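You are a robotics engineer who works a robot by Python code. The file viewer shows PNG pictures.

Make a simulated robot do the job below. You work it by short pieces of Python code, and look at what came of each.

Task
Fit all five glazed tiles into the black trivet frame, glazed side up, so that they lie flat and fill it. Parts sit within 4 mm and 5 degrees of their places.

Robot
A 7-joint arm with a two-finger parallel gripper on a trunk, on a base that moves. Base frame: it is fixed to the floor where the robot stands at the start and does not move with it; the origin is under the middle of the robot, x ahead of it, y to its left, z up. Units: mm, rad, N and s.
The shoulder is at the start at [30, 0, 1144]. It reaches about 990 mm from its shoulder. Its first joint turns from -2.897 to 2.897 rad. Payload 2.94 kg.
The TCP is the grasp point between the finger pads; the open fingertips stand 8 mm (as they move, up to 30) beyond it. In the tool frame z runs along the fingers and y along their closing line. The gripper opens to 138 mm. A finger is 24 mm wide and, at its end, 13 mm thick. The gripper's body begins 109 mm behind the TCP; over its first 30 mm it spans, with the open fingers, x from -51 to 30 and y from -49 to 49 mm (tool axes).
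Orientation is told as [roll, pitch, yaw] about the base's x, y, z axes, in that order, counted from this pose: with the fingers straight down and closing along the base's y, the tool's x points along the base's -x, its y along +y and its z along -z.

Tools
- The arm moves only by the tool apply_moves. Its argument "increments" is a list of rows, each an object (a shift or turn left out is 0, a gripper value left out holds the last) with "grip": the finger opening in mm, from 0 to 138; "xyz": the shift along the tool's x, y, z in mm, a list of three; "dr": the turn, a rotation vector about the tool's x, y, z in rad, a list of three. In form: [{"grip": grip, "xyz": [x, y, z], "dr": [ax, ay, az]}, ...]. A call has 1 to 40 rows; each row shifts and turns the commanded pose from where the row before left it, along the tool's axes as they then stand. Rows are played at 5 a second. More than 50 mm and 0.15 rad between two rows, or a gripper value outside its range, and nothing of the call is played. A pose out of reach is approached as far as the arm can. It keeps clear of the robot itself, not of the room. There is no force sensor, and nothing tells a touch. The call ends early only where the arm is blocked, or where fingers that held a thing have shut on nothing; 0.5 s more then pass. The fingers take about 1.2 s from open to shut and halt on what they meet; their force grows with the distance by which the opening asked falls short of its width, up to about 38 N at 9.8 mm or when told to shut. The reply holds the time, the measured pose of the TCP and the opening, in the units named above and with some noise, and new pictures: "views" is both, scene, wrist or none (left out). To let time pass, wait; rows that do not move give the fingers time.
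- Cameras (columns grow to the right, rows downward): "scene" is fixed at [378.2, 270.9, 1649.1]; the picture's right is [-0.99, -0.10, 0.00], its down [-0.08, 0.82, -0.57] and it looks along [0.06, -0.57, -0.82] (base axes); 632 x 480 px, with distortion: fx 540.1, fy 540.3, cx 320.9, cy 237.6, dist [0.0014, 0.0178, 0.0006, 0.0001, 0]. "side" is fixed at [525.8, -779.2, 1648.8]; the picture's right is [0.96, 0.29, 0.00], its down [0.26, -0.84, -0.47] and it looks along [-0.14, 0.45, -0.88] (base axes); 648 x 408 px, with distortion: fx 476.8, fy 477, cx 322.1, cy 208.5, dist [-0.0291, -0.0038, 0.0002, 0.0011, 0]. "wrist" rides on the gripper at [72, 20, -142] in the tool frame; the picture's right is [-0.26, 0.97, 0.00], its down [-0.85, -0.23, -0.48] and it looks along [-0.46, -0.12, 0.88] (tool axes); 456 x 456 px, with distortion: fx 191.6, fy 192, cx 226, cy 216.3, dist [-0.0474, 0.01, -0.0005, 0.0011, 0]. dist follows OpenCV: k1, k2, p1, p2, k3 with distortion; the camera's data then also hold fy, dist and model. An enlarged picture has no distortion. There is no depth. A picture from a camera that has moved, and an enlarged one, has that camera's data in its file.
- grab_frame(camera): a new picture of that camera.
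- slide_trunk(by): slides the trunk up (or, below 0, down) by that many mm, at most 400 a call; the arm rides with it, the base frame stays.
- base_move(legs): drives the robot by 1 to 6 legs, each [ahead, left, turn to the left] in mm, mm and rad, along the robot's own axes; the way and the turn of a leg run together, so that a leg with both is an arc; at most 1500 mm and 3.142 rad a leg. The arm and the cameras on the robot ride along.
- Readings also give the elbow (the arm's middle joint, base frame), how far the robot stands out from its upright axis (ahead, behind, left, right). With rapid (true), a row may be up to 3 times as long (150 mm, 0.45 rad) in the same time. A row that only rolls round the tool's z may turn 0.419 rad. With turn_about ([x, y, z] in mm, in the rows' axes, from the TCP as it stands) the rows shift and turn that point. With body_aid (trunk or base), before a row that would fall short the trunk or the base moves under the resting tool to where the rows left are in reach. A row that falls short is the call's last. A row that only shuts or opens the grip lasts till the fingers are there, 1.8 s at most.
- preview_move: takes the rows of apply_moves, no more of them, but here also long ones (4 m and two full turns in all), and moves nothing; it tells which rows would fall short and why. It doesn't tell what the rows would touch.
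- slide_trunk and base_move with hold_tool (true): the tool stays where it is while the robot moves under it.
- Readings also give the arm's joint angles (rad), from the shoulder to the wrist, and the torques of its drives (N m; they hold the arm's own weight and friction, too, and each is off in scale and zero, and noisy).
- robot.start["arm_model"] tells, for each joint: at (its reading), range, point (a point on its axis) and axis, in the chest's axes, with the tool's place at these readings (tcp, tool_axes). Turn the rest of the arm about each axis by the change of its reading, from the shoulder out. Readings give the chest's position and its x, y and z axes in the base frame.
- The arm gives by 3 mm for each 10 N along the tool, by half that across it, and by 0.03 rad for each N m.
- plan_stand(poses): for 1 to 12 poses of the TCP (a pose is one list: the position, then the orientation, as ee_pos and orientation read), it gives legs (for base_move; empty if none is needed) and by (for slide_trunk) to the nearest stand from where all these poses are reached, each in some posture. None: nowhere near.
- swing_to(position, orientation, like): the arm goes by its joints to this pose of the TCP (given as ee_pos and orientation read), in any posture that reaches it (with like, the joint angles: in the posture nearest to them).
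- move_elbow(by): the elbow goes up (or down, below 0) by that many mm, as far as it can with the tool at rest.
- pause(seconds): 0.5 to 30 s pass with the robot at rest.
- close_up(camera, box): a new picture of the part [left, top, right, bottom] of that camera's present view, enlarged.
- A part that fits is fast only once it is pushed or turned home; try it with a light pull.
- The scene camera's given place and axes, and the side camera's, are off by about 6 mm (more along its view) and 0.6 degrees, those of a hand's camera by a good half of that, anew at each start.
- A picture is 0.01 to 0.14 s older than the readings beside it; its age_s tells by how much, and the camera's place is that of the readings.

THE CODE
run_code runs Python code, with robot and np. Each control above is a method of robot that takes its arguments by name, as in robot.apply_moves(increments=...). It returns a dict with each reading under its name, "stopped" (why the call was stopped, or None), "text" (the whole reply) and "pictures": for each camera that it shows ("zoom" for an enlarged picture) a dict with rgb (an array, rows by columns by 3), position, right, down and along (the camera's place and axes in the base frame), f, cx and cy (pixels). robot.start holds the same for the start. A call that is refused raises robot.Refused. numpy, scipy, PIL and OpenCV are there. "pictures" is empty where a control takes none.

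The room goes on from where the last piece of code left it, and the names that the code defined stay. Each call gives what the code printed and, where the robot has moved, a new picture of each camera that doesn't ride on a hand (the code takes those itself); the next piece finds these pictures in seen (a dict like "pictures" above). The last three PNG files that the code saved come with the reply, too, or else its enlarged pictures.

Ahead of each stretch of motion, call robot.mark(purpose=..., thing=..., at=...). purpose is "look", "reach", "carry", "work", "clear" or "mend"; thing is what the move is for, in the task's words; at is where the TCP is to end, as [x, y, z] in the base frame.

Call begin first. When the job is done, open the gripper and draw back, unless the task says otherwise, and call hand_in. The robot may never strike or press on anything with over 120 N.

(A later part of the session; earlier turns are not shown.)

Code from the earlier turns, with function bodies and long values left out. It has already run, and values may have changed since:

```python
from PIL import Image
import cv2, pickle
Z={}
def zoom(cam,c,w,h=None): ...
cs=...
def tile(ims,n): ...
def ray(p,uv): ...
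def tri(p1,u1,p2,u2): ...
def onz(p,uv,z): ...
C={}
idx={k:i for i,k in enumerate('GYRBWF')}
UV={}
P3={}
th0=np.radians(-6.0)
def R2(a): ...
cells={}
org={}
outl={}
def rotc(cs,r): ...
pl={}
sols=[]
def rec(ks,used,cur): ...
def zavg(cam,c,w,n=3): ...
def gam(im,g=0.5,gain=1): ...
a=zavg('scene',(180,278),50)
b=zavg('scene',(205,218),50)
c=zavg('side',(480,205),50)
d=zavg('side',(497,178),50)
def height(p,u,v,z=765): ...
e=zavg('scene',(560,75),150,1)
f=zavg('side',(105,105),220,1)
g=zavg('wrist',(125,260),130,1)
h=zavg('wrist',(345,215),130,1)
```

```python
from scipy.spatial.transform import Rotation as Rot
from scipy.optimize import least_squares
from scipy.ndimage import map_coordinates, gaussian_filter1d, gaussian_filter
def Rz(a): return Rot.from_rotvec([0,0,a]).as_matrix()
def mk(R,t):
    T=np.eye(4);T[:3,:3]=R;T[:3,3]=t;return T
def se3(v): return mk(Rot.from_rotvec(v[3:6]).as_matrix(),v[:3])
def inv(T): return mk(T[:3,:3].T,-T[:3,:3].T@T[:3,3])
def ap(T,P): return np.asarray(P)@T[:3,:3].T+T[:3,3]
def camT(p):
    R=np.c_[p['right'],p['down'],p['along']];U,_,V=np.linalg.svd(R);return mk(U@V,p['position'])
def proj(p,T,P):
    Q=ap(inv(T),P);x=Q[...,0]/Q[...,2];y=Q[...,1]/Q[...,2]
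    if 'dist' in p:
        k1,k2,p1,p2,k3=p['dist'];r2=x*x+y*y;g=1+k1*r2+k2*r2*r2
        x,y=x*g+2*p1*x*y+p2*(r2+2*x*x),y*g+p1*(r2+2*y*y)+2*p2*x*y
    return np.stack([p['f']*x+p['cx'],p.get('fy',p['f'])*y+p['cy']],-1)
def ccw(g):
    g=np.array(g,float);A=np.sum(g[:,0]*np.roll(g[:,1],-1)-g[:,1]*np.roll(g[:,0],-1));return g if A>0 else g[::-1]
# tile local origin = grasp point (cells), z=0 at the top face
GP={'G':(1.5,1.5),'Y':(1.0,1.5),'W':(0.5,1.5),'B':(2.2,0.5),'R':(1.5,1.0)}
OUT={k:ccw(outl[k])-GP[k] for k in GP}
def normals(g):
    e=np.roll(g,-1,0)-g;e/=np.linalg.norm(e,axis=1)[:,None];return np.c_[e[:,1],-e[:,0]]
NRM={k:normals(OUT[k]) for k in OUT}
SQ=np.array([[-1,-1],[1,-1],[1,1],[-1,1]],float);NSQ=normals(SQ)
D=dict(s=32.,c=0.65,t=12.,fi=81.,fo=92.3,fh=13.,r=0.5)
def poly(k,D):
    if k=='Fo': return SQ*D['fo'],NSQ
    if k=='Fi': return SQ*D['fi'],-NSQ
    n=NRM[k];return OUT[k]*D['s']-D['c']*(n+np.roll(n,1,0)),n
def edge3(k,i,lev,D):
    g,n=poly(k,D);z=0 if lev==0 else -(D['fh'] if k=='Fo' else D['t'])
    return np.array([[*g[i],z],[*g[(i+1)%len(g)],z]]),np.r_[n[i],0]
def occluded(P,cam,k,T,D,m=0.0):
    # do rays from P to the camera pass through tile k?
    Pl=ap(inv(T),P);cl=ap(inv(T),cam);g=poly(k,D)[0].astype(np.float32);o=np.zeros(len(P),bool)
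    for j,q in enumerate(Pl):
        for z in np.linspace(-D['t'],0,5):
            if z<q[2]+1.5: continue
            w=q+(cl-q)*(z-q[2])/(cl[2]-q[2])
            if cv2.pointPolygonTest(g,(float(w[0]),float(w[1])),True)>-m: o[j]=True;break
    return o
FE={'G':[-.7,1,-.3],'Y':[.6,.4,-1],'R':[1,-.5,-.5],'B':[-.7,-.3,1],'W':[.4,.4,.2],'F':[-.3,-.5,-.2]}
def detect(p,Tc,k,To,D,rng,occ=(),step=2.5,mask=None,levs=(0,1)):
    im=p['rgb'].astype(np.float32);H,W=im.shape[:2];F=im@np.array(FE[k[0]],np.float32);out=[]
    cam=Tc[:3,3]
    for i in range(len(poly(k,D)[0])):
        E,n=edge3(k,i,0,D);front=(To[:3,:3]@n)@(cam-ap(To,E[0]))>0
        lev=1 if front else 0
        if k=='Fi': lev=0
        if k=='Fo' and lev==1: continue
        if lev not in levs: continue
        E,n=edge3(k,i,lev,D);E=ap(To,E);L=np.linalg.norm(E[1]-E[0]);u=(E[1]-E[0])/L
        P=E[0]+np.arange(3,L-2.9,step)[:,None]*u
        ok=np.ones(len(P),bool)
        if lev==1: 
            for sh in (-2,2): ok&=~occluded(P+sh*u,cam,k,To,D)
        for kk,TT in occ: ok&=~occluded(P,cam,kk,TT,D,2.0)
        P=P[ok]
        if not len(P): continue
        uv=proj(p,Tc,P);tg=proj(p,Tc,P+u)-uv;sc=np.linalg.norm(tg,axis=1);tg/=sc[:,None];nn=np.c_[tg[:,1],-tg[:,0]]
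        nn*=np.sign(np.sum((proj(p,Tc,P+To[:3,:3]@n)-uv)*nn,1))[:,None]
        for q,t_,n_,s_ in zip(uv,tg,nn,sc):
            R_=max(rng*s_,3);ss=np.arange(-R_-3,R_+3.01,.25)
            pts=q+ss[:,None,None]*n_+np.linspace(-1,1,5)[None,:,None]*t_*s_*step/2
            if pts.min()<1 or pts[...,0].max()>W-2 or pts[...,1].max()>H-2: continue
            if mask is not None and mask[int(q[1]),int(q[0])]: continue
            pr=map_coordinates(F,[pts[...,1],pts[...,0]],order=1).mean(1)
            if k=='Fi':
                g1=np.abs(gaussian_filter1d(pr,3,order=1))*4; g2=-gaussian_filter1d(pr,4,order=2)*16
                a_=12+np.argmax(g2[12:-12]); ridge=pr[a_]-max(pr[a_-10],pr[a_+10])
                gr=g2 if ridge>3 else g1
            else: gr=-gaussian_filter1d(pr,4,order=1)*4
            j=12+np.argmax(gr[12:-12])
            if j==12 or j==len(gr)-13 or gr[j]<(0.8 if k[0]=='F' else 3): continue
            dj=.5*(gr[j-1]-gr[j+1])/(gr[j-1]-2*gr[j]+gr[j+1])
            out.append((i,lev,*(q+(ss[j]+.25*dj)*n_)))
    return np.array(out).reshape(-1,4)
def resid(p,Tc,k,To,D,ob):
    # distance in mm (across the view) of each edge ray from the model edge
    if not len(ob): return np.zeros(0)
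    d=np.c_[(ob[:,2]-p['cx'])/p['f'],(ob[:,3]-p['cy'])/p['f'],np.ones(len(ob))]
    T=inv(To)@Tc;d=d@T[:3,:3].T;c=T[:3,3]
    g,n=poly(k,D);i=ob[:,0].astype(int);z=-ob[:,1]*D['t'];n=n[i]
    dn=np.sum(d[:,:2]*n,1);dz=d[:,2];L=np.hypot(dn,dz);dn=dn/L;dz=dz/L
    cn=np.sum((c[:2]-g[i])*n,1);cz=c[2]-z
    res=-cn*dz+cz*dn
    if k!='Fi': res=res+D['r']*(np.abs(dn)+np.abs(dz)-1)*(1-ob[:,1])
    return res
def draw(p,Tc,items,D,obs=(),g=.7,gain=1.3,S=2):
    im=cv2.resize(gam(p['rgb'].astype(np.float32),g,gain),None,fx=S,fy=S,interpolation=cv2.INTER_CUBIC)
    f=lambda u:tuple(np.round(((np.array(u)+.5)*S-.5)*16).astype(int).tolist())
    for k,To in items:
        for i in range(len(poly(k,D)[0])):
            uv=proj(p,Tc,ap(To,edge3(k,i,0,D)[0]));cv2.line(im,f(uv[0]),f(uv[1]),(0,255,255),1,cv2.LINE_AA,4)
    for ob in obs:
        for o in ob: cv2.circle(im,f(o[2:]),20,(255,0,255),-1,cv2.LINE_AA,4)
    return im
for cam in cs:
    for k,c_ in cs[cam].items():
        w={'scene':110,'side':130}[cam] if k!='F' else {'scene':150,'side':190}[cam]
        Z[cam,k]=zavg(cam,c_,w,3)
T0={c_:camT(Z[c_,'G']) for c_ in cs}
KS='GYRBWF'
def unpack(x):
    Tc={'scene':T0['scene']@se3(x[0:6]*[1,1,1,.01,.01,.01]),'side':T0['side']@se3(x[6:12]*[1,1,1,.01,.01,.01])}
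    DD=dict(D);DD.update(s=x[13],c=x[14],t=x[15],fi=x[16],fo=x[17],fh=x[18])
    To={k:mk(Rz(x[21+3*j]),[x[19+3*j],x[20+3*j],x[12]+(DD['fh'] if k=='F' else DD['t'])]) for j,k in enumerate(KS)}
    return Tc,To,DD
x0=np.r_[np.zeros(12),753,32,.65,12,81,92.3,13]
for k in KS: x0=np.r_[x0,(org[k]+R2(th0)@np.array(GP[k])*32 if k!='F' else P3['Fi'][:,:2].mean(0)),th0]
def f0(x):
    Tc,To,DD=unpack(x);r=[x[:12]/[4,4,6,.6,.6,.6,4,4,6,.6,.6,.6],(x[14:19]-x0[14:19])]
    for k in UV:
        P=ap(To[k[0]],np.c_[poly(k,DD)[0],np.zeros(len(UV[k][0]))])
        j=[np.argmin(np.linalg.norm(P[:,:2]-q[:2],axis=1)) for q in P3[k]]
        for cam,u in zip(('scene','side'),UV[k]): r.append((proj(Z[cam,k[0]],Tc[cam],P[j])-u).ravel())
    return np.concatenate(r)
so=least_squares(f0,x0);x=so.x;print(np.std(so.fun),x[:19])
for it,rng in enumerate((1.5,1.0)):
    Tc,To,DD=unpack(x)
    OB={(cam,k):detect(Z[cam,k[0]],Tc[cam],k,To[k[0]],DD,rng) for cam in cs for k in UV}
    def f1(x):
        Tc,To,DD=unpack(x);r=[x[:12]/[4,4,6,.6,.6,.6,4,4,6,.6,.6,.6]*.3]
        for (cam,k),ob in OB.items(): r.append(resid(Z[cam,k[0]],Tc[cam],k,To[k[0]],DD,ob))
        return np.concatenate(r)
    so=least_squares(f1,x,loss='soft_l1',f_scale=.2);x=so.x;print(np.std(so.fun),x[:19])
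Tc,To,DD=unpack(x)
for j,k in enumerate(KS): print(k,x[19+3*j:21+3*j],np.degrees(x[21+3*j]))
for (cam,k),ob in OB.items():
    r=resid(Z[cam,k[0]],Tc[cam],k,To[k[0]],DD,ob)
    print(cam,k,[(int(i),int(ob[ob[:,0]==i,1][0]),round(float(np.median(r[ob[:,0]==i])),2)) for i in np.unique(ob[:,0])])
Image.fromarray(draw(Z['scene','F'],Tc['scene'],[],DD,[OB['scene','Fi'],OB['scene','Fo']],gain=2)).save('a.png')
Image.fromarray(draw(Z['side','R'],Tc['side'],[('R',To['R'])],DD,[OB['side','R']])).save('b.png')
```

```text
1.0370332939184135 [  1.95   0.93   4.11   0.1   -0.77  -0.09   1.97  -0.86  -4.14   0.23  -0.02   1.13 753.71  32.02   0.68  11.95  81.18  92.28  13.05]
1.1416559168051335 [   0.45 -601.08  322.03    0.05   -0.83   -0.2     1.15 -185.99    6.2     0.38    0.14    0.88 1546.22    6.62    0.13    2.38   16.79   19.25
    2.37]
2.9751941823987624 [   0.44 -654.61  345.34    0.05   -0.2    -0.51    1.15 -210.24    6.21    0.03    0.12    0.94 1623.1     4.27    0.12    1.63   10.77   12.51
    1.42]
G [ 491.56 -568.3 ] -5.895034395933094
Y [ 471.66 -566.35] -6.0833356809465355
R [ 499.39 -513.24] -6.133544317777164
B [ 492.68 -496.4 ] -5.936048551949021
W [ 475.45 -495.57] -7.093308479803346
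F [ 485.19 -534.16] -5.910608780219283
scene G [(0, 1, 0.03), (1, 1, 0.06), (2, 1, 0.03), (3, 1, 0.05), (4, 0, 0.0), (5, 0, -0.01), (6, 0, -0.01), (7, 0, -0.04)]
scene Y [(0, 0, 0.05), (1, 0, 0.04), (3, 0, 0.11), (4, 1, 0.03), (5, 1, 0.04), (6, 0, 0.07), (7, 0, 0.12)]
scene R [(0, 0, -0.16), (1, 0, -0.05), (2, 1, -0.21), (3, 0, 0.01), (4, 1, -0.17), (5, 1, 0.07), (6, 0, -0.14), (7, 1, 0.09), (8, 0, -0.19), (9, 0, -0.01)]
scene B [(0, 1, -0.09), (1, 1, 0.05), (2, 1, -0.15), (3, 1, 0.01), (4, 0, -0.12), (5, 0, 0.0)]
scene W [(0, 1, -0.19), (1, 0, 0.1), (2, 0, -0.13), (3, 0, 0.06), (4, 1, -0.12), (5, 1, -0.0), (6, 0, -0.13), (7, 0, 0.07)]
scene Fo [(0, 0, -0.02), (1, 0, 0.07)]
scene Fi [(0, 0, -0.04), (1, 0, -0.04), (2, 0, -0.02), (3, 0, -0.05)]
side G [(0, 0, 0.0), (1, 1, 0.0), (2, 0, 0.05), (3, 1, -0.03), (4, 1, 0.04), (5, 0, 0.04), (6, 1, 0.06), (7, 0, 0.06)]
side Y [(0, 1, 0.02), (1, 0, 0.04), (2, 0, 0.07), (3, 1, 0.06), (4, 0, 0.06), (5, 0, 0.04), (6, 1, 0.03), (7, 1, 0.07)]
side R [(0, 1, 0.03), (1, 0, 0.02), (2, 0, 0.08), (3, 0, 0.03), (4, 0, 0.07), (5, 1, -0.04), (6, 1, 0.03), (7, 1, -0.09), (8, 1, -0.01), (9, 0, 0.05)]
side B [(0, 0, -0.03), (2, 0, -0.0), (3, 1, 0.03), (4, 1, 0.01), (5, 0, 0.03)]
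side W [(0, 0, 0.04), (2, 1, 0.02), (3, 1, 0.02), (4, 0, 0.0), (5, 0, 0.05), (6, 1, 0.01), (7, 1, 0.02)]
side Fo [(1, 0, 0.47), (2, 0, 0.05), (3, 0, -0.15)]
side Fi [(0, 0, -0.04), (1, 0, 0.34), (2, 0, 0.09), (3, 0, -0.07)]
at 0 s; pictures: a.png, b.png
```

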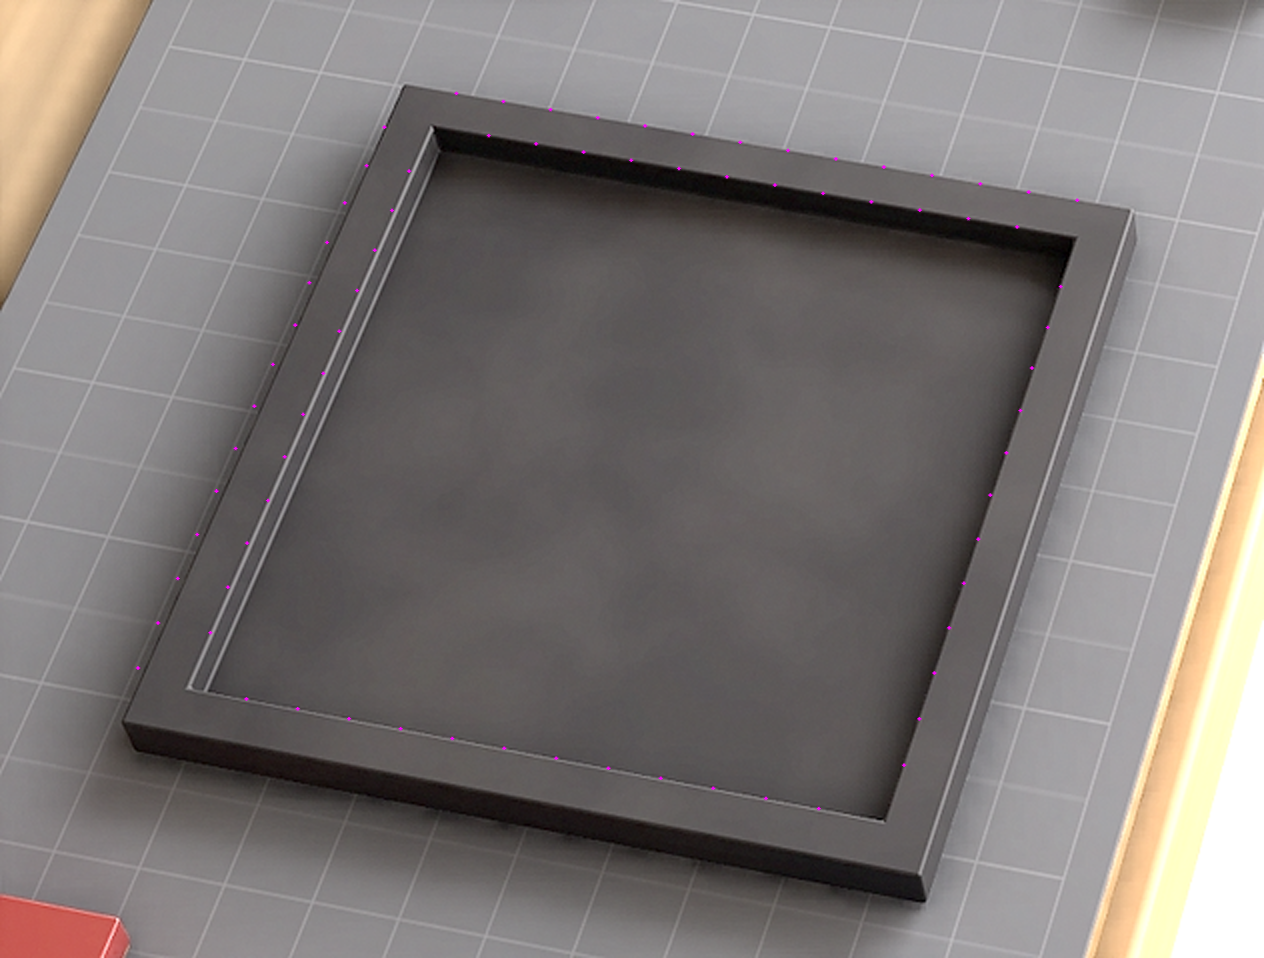

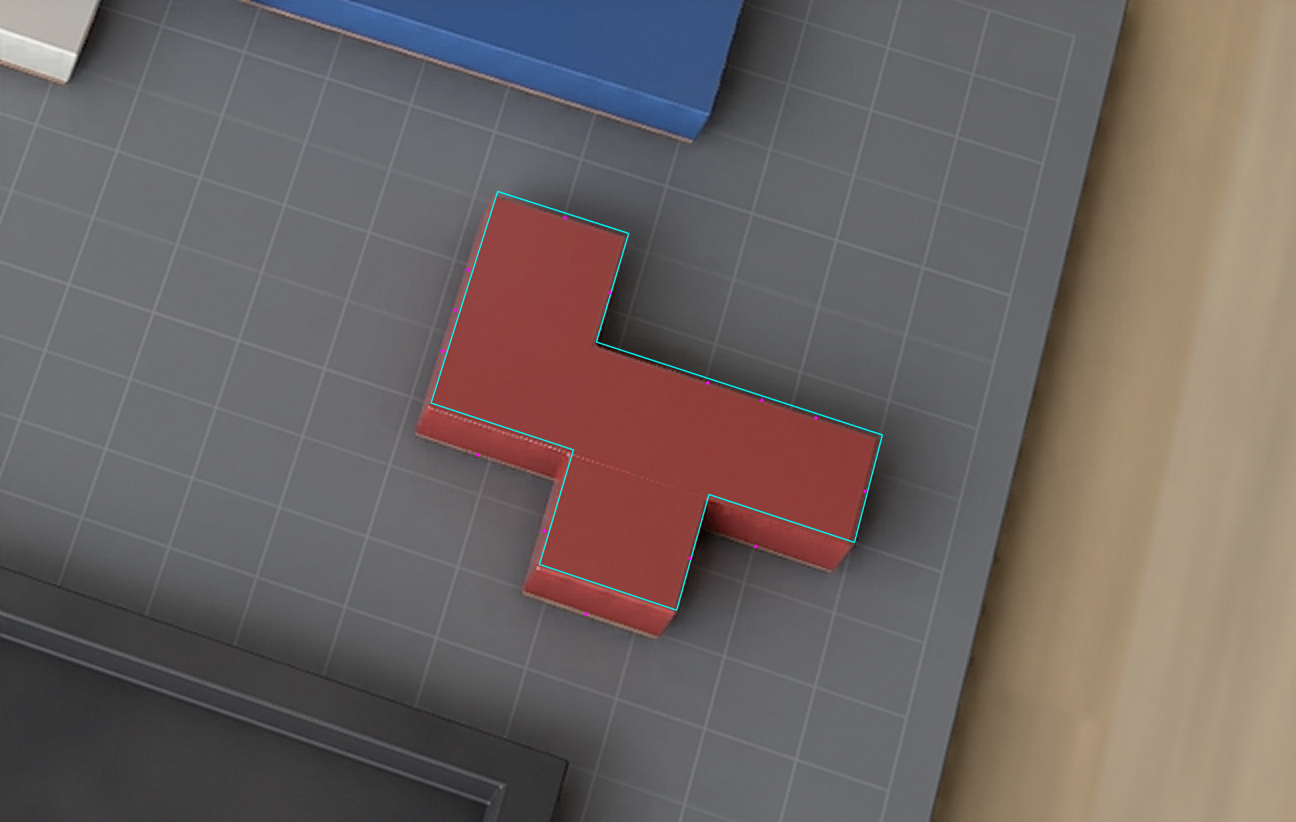

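```python
def unpack(x):
    Tc={'scene':T0['scene']@se3(x[0:6]*[1,1,1,.01,.01,.01]),'side':T0['side']@se3(x[6:12]*[1,1,1,.01,.01,.01])}
    DD=dict(D);DD.update(s=32.,c=x[14],t=x[15],fi=x[16],fo=x[17],fh=x[18])
    To={k:mk(Rz(x[21+3*j]),[x[19+3*j],x[20+3*j],x[12]+(DD['fh'] if k=='F' else 12)]) for j,k in enumerate(KS)}
    return Tc,To,DD
so=least_squares(f0,x0);x=so.x;print(np.std(so.fun),x[:19])
for it,rng in enumerate((1.5,1.0)):
    Tc,To,DD=unpack(x)
    OB={(cam,k):detect(Z[cam,k[0]],Tc[cam],k,To[k[0]],DD,rng) for cam in cs for k in UV}
    so=least_squares(f1,x,loss='soft_l1',f_scale=.2);x=so.x;print(np.std(so.fun),x[:19])
Tc,To,DD=unpack(x)
for j,k in enumerate(KS): print(k,x[19+3*j:21+3*j],np.degrees(x[21+3*j]))
def rep(p,Tc,k,To,DD,ob):
    r=resid(p,Tc,k,To,DD,ob)
    return ' '.join('%d%s:%.2f'%(i,'tb'[int(ob[ob[:,0]==i,1][0])],np.median(r[ob[:,0]==i])) for i in np.unique(ob[:,0]))
for (cam,k),ob in OB.items(): print(cam,k,rep(Z[cam,k[0]],Tc[cam],k,To[k[0]],DD,ob))
Image.fromarray(draw(Z['side','F'],Tc['side'],[],DD,[OB['side','Fi'],OB['side','Fo']],gain=2)).save('a.png')
Image.fromarray(draw(Z['side','R'],Tc['side'],[('R',To['R'])],DD,[OB['side','R']])).save('b.png')
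d2=np.radians
print(robot.plan_stand(poses=[[675,-550,790,0,0,d2(-6)],[525,-536,790,0,0,d2(84)],[554,0,790,0,0,d2(84)],[684,-6,790,0,0,d2(-6)],[733,-133,790,0,0,d2(-6)],[660,-295,790,0,0,d2(84)]])['text'])
```

```text
1.0370867579425165 [   1.95    0.73    4.41    0.11   -0.77   -0.09    2.01   -1.07   -3.88    0.23   -0.02    1.13  754.16 9667.34    0.67   12.     81.13   92.21
   13.09]
0.2572316688083048 [   0.79   -0.79    4.03   -0.01   -0.75   -0.05    1.1    -1.51    0.04    0.37    0.28    1.04  757.17 9696.15    0.66   10.35   81.28   92.57
   13.04]
0.3049460027130626 [     0.77     -1.16      5.4      -0.04     -0.71     -0.04      1.14     -1.99      0.47      0.28      0.23      1.1     756.55 -19966.13
      0.65     10.1      81.18     92.62     13.18]
G [ 678.39 -547.88] -6.167521631654136
Y [ 529.03 -532.7 ] -6.173643861706759
R [ 738.18 -133.08] -6.158073232448194
B [687.97  -6.66] -6.213394496028722
W [558.53   0.08] -7.117341821422238
F [ 630.94 -291.12] -6.15518295636298
scene G 0b:-0.12 1b:-0.06 2b:-0.13 3b:-0.06 4t:0.04 5t:-0.23 6t:0.01 7t:-0.24
scene Y 0t:0.15 1t:-0.12 2b:-0.06 3t:0.32 4b:0.11 5b:0.09 6t:0.17 7t:0.34
scene R 0t:0.01 1t:-0.20 2b:0.58 3t:-0.09 5b:0.10 6t:-0.01 7b:0.12 8t:-0.25 9t:-0.11
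scene B 1b:-0.05 3b:0.00 4t:0.02 5t:-0.09
scene W 0b:0.10 1t:0.10 2t:0.06 3t:-0.05 4b:0.18 5b:-0.08 6t:0.07 7t:-0.03
scene Fo 0t:-0.41 1t:0.87
scene Fi 0t:0.01 1t:-0.25 2t:0.34 3t:-0.29
side G 0t:-0.09 1b:-0.07 2t:0.10 3b:-0.38 4b:-0.03 5t:-0.05 6b:-0.05 7t:-0.05
side Y 0b:-0.05 1t:0.00 2t:0.02 3b:0.07 4t:0.09 5t:0.08 6b:0.02 7b:0.14
side R 0b:0.40 1t:-0.08 2t:0.06 3t:-0.04 4t:0.23 5b:-0.62 6b:0.33 7b:-1.01 8b:0.17 9t:0.04
side B 0t:-0.01 1b:-0.83 2t:-0.08 3b:0.06 4b:-0.10 5t:0.00
side W 0t:-0.02 1b:-0.46 2b:-0.01 3b:-0.02 4t:0.01 5t:0.05 6b:0.11 7b:-0.05
side Fo 1t:0.99 2t:0.20 3t:-0.07
side Fi 0t:-0.12 1t:0.09 2t:0.93 3t:-0.14
legs: [[150.0, -225.0, 0.0]]
by: 0.0
at 0 s; pictures: scene, side, a.png, b.png
```

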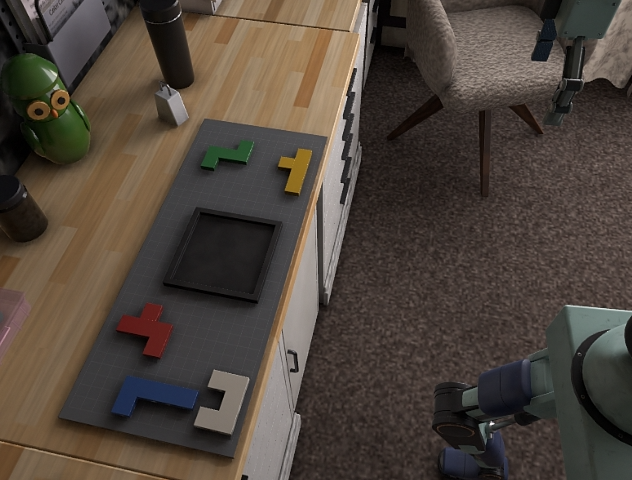

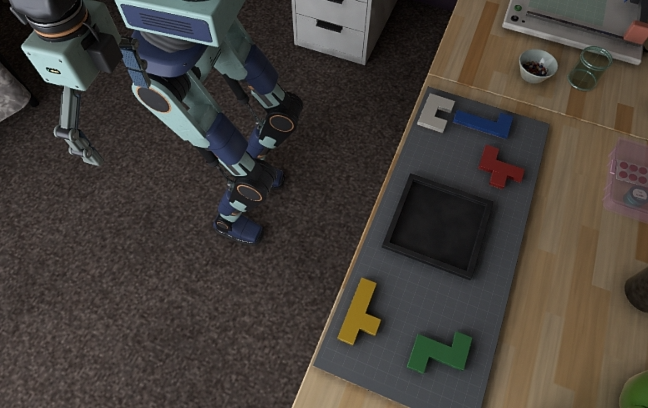

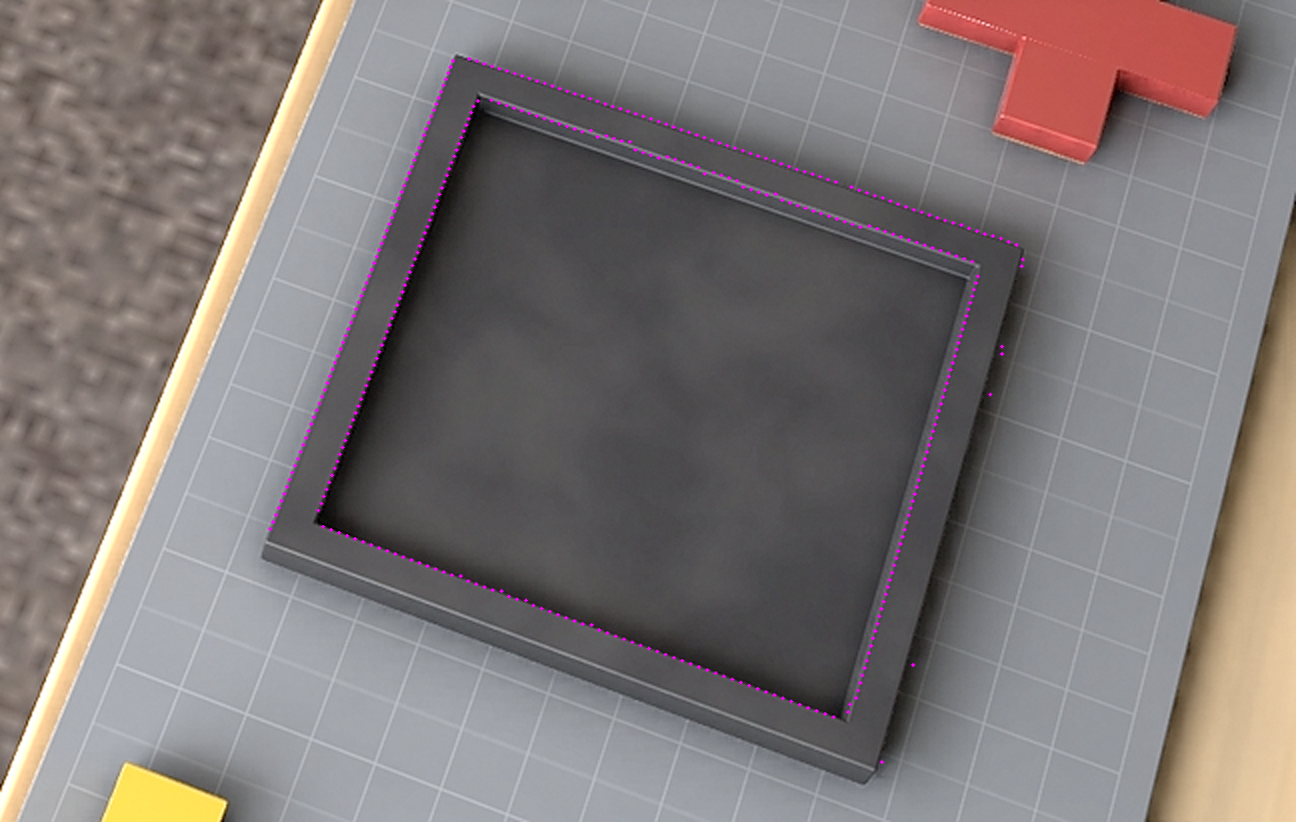

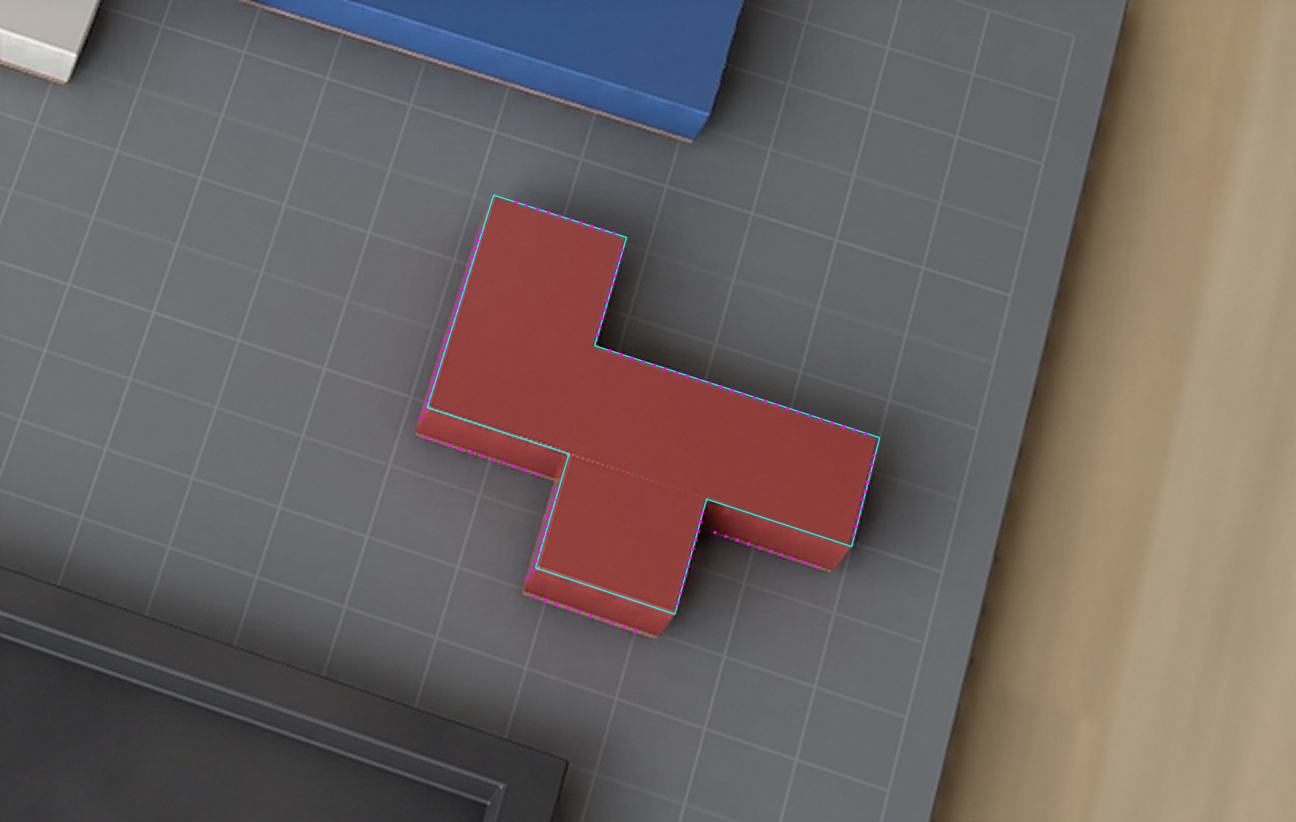

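```python
FQ={}
for cam in cs:
    for j,q in enumerate(SQ):
        c_=proj(robot.start['pictures'][cam],Tc[cam],ap(To['F'],[q[0]*45,q[1]*45,0]))
        FQ[cam,j]=zavg(cam,c_,100,3)
x_fixed=x.copy()
robot.mark(purpose='reach',thing='green tile',at=[235,-705,1087])
r=robot.base_move(legs=[[125,-270,0]]);print(r['text'])
print({a:b for a,b in r['pictures']['scene'].items() if a!='rgb'})
```

```text
time: 3.1
ee_pos: [238.3, -708.9, 1086.7]
orientation: [0.001, 0.001, 0.005]
finger_gap: 138.2
joint angles: [0.901, 0.265, -0.574, 1.813, 0.159, 1.11, -1.531]
joint torques: [0.21, -10.96, -0.89, -7.33, 0.05, -0.17, -0.08]
elbow: [220.3, -383.0, 1484.4]
trunk travel left (down, up): [-364.0, 89.0]
robot x, y, heading: [128.8, -277.9, 0.006]
stands out: [283.0, 283.0, 283.0, 528.0]
chest position: [126.5, -273.5, 1143.8]
chest axes: [[1.0, 0.0053, 0.0002], [-0.0053, 1.0, -0.0002], [-0.0002, 0.0002, 1.0]]
{'position': array([ 378.2,  270.9, 1649.1]), 'right': array([-0.99, -0.1 ,  0.  ]), 'down': array([-0.08,  0.82, -0.57]), 'along': array([ 0.06, -0.57, -0.82]), 'f': 540.1, 'cx': 320.9, 'cy': 237.6, 'fy': 540.3, 'dist': array([0.  , 0.02, 0.  , 0.  , 0.  ]), 'model': 'radial', 'age_s': 0.114}
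at 3 s; pictures: scene, side, 092_zoom.png, 093_zoom.png, 094_zoom.png
```

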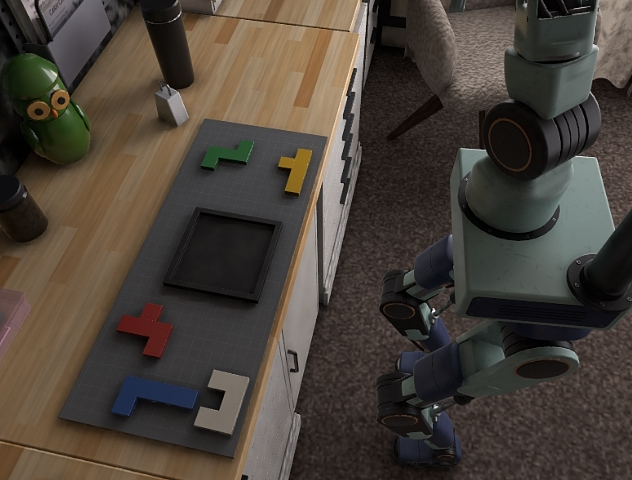

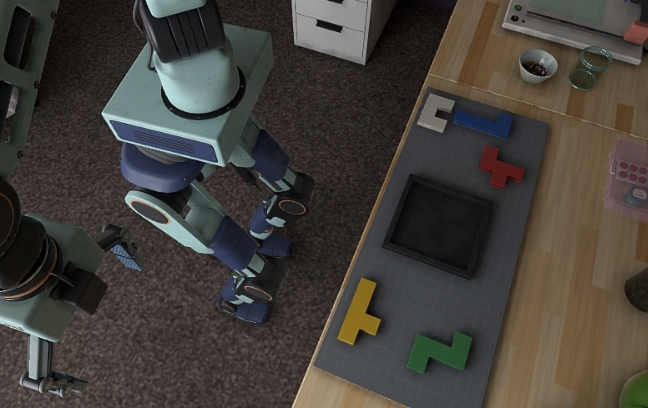

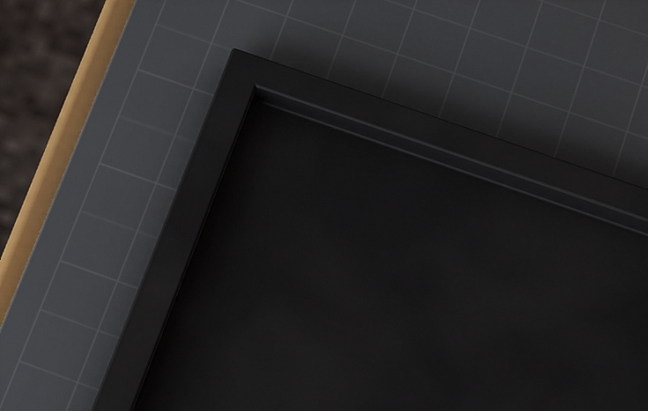

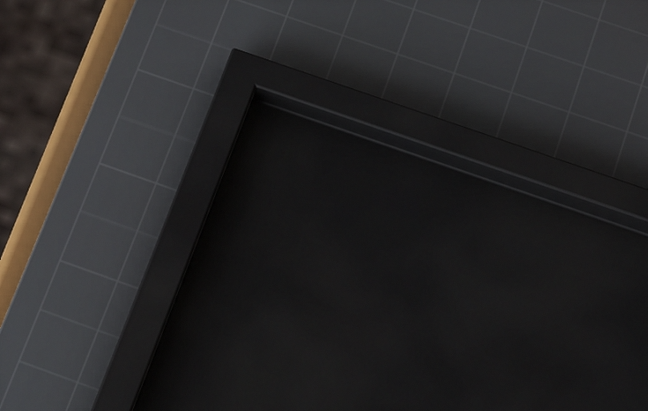

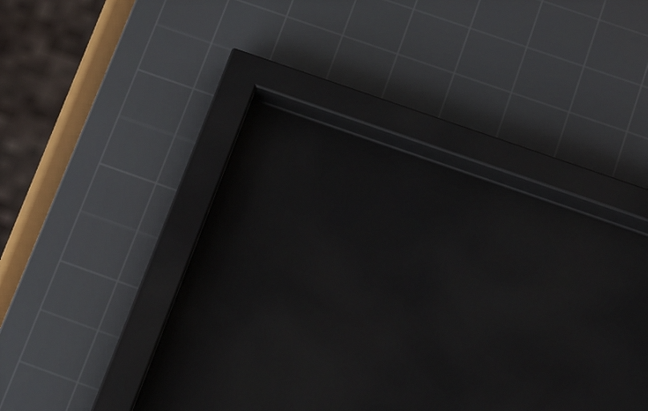

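```python
R0=np.diag([-1.,1,-1])
def poseT(p,o): return mk(Rot.from_euler('xyz',o).as_matrix()@R0,p)
def TY(p,yaw): return poseT(p,[0,0,yaw])
def rpy(T): return Rot.from_matrix(T[:3,:3]@R0).as_euler('xyz')
def show(T,tool=True):
    e=rpy(T) if tool else Rot.from_matrix(T[:3,:3]).as_euler('xyz')
    return '%s %s'%(np.round(T[:3,3],2),np.round(np.degrees(e),2))
ST=dict(cmd=poseT(r['ee_pos'],[0,0,0.0048]),grip=138.,last=r)
def path(T1,via=(),v=42,w=0.13,grip=None,gspan=(0,1),nmin=2,Ta=None):
    Ta=ST['cmd'] if Ta is None else Ta
    cp=np.array([Ta[:3,3],*via,T1[:3,3]],float)
    from scipy.interpolate import BSpline
    kk=min(2,len(cp)-1);kn=np.r_[np.zeros(kk),np.linspace(0,1,len(cp)-kk+1),np.ones(kk)]
    P=BSpline(kn,cp,kk)(np.linspace(0,1,600));sL=np.r_[0,np.cumsum(np.linalg.norm(np.diff(P,axis=0),axis=1)+1e-9)]
    rv=Rot.from_matrix(T1[:3,:3]@Ta[:3,:3].T).as_rotvec()
    n=nmin
    while True:
        u=(np.arange(n)+.5);wt=np.minimum(1,np.minimum(u,n-u)/2.5);wt/=wt.sum();fr=np.cumsum(wt)
        if wt.max()*sL[-1]<=v and wt.max()*np.linalg.norm(rv)<=w: break
        n+=1
    out=[]
    for f_ in fr:
        T=mk(Rot.from_rotvec(rv*f_).as_matrix()@Ta[:3,:3],[np.interp(f_*sL[-1],sL,P[:,i]) for i in range(3)])
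        g_=None if grip is None or f_<gspan[0] else grip
        out.append((T,g_))
    return out
def rows_of(pth):
    Tp=ST['cmd'];rows=[]
    for T,g_ in pth:
        d=inv(Tp)@T;row={'xyz':[round(float(a),4) for a in d[:3,3]],'dr':[round(float(a),6) for a in Rot.from_matrix(d[:3,:3]).as_rotvec()]}
        if g_ is not None: row['grip']=float(g_)
        rows.append(row);Tp=T
    return rows
def play(pth):
    r=robot.apply_moves(increments=rows_of(pth));ST['last']=r;ST['cmd']=pth[-1][0]
    print('cmd',show(ST['cmd']),'| meas',r['ee_pos'],np.degrees(r['orientation']),'gap',r['finger_gap'],'t',r['time'],'stopped',r['stopped'])
    print('  q',r['joint angles'],'tau',r['joint torques'],'chest',r['chest position'])
    if r['stopped']: print(r['text'])
    return r
pth=path(TY([678,-548,865],d2(-6.17)),via=[[600,-560,1000]],grip=48)
print(len(pth));pv=robot.preview_move(increments=rows_of(pth));print(pv['text'])
```

```text
16
every row is in reach
at 3 s; pictures: scene, side
```

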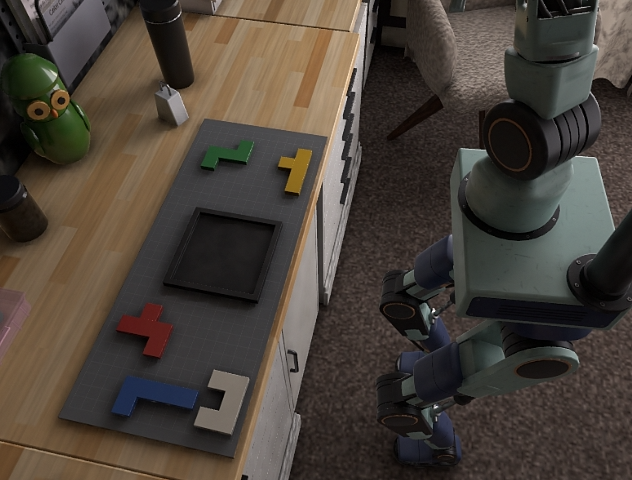

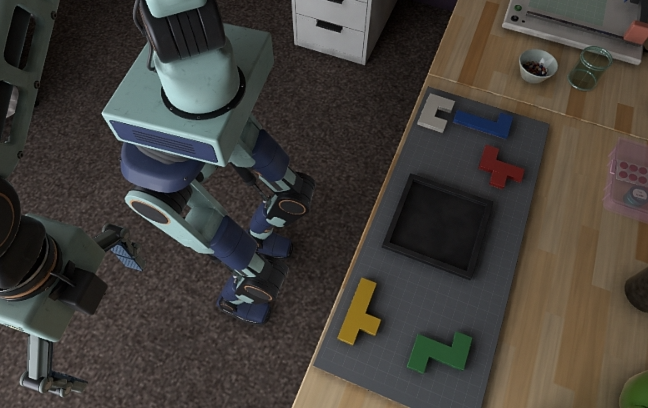

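```python
open_g,open_h=g,h
pth=path(TY([678,-548,835],d2(-6.17)),via=[[640,-555,980]],grip=46)
robot.mark(purpose='reach',thing='green tile',at=[678,-548,790])
r=play(pth)
w=robot.grab_frame(camera='wrist');print(w['text']);pw=w['pictures']['wrist']
Image.fromarray(draw(pw,camT(pw),[(k,To[k[0]]) for k in UV],DD,gain=1,g=.9)).save('a.png')
```

```text
cmd [ 678. -548.  835.] [ 0.    0.   -6.17] | meas [677.9, -547.9, 832.8] [-0.06  0.34 -6.02] gap 46.4 t 6.8 stopped None
  q [0.305, 0.979, -0.29, 1.379, 0.323, 0.834, -0.581] tau [-0.25, -20.69, -1.35, -6.34, 0.09, -0.15, -0.16] chest [126.6, -273.9, 1144.3]
taken
at 7 s; pictures: scene, side, a.png
```

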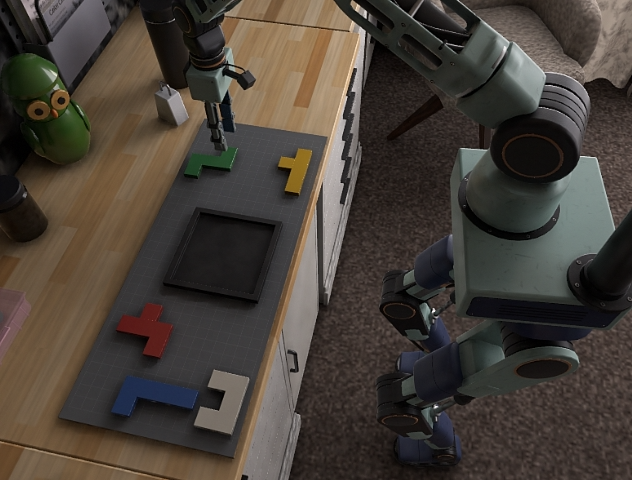

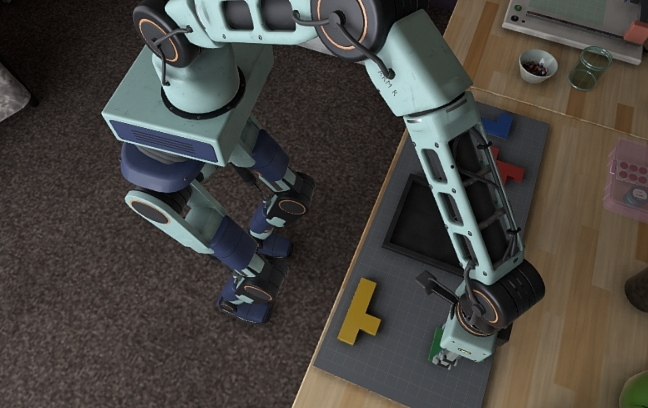

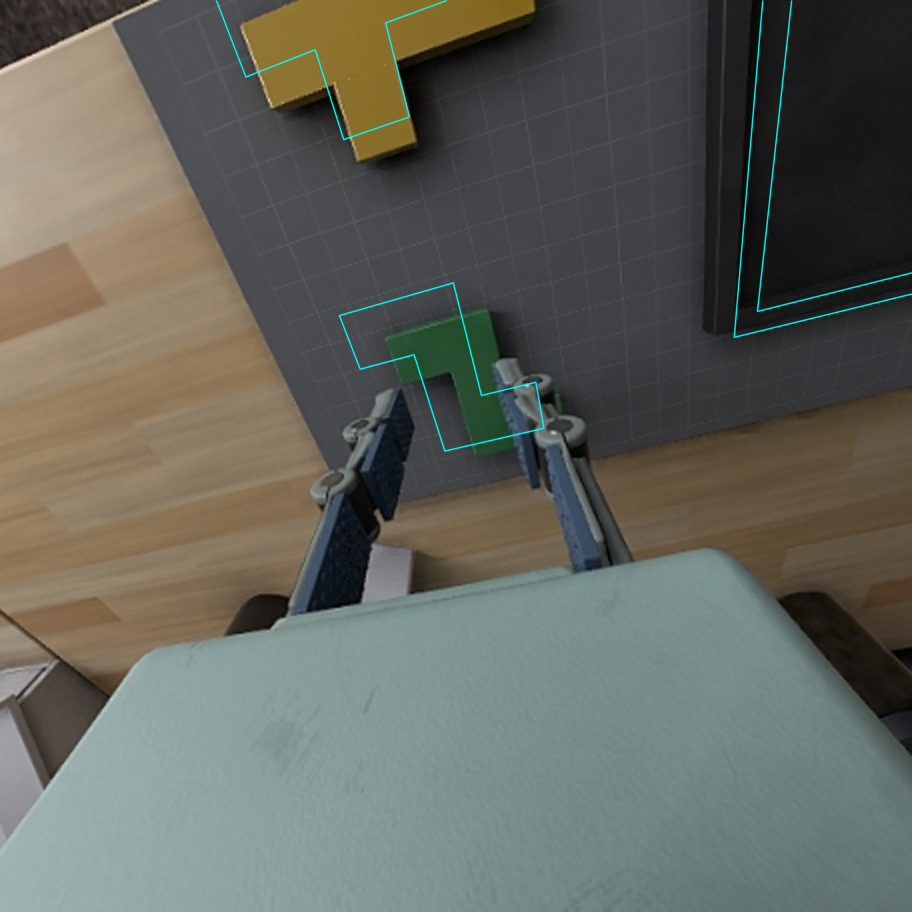

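```python
s1=zavg('scene',(215,145),110,2);s2=zavg('side',(452,345),110,2);w1=zavg('wrist',(228,195),110,2)
Image.fromarray(draw(s1,Tc['scene'],[('G',To['G'])],DD)).save('a.png')
Image.fromarray(draw(s2,Tc['side'],[('G',To['G'])],DD)).save('b.png')
Image.fromarray(draw(w1,camT(w1),[],DD)).save('c.png')
print(w.keys())
for i in range(5):
    p=robot.grab_frame(camera='wrist')['pictures']['wrist'];print(show(camT(p),False))
```

```text
dict_keys(['stopped', 'text', 'taken', 'pictures'])
[ 610.9 -519.2  976.1] [151.91   0.09  68.94]
[ 610.9 -519.2  976.1] [151.91   0.09  68.94]
[ 610.9 -519.2  976.1] [151.91   0.09  68.94]
[ 610.9 -519.2  976.1] [151.91   0.09  68.94]
[ 610.9 -519.2  976.1] [151.91   0.09  68.94]
at 7 s; pictures: a.png, b.png, c.png
```

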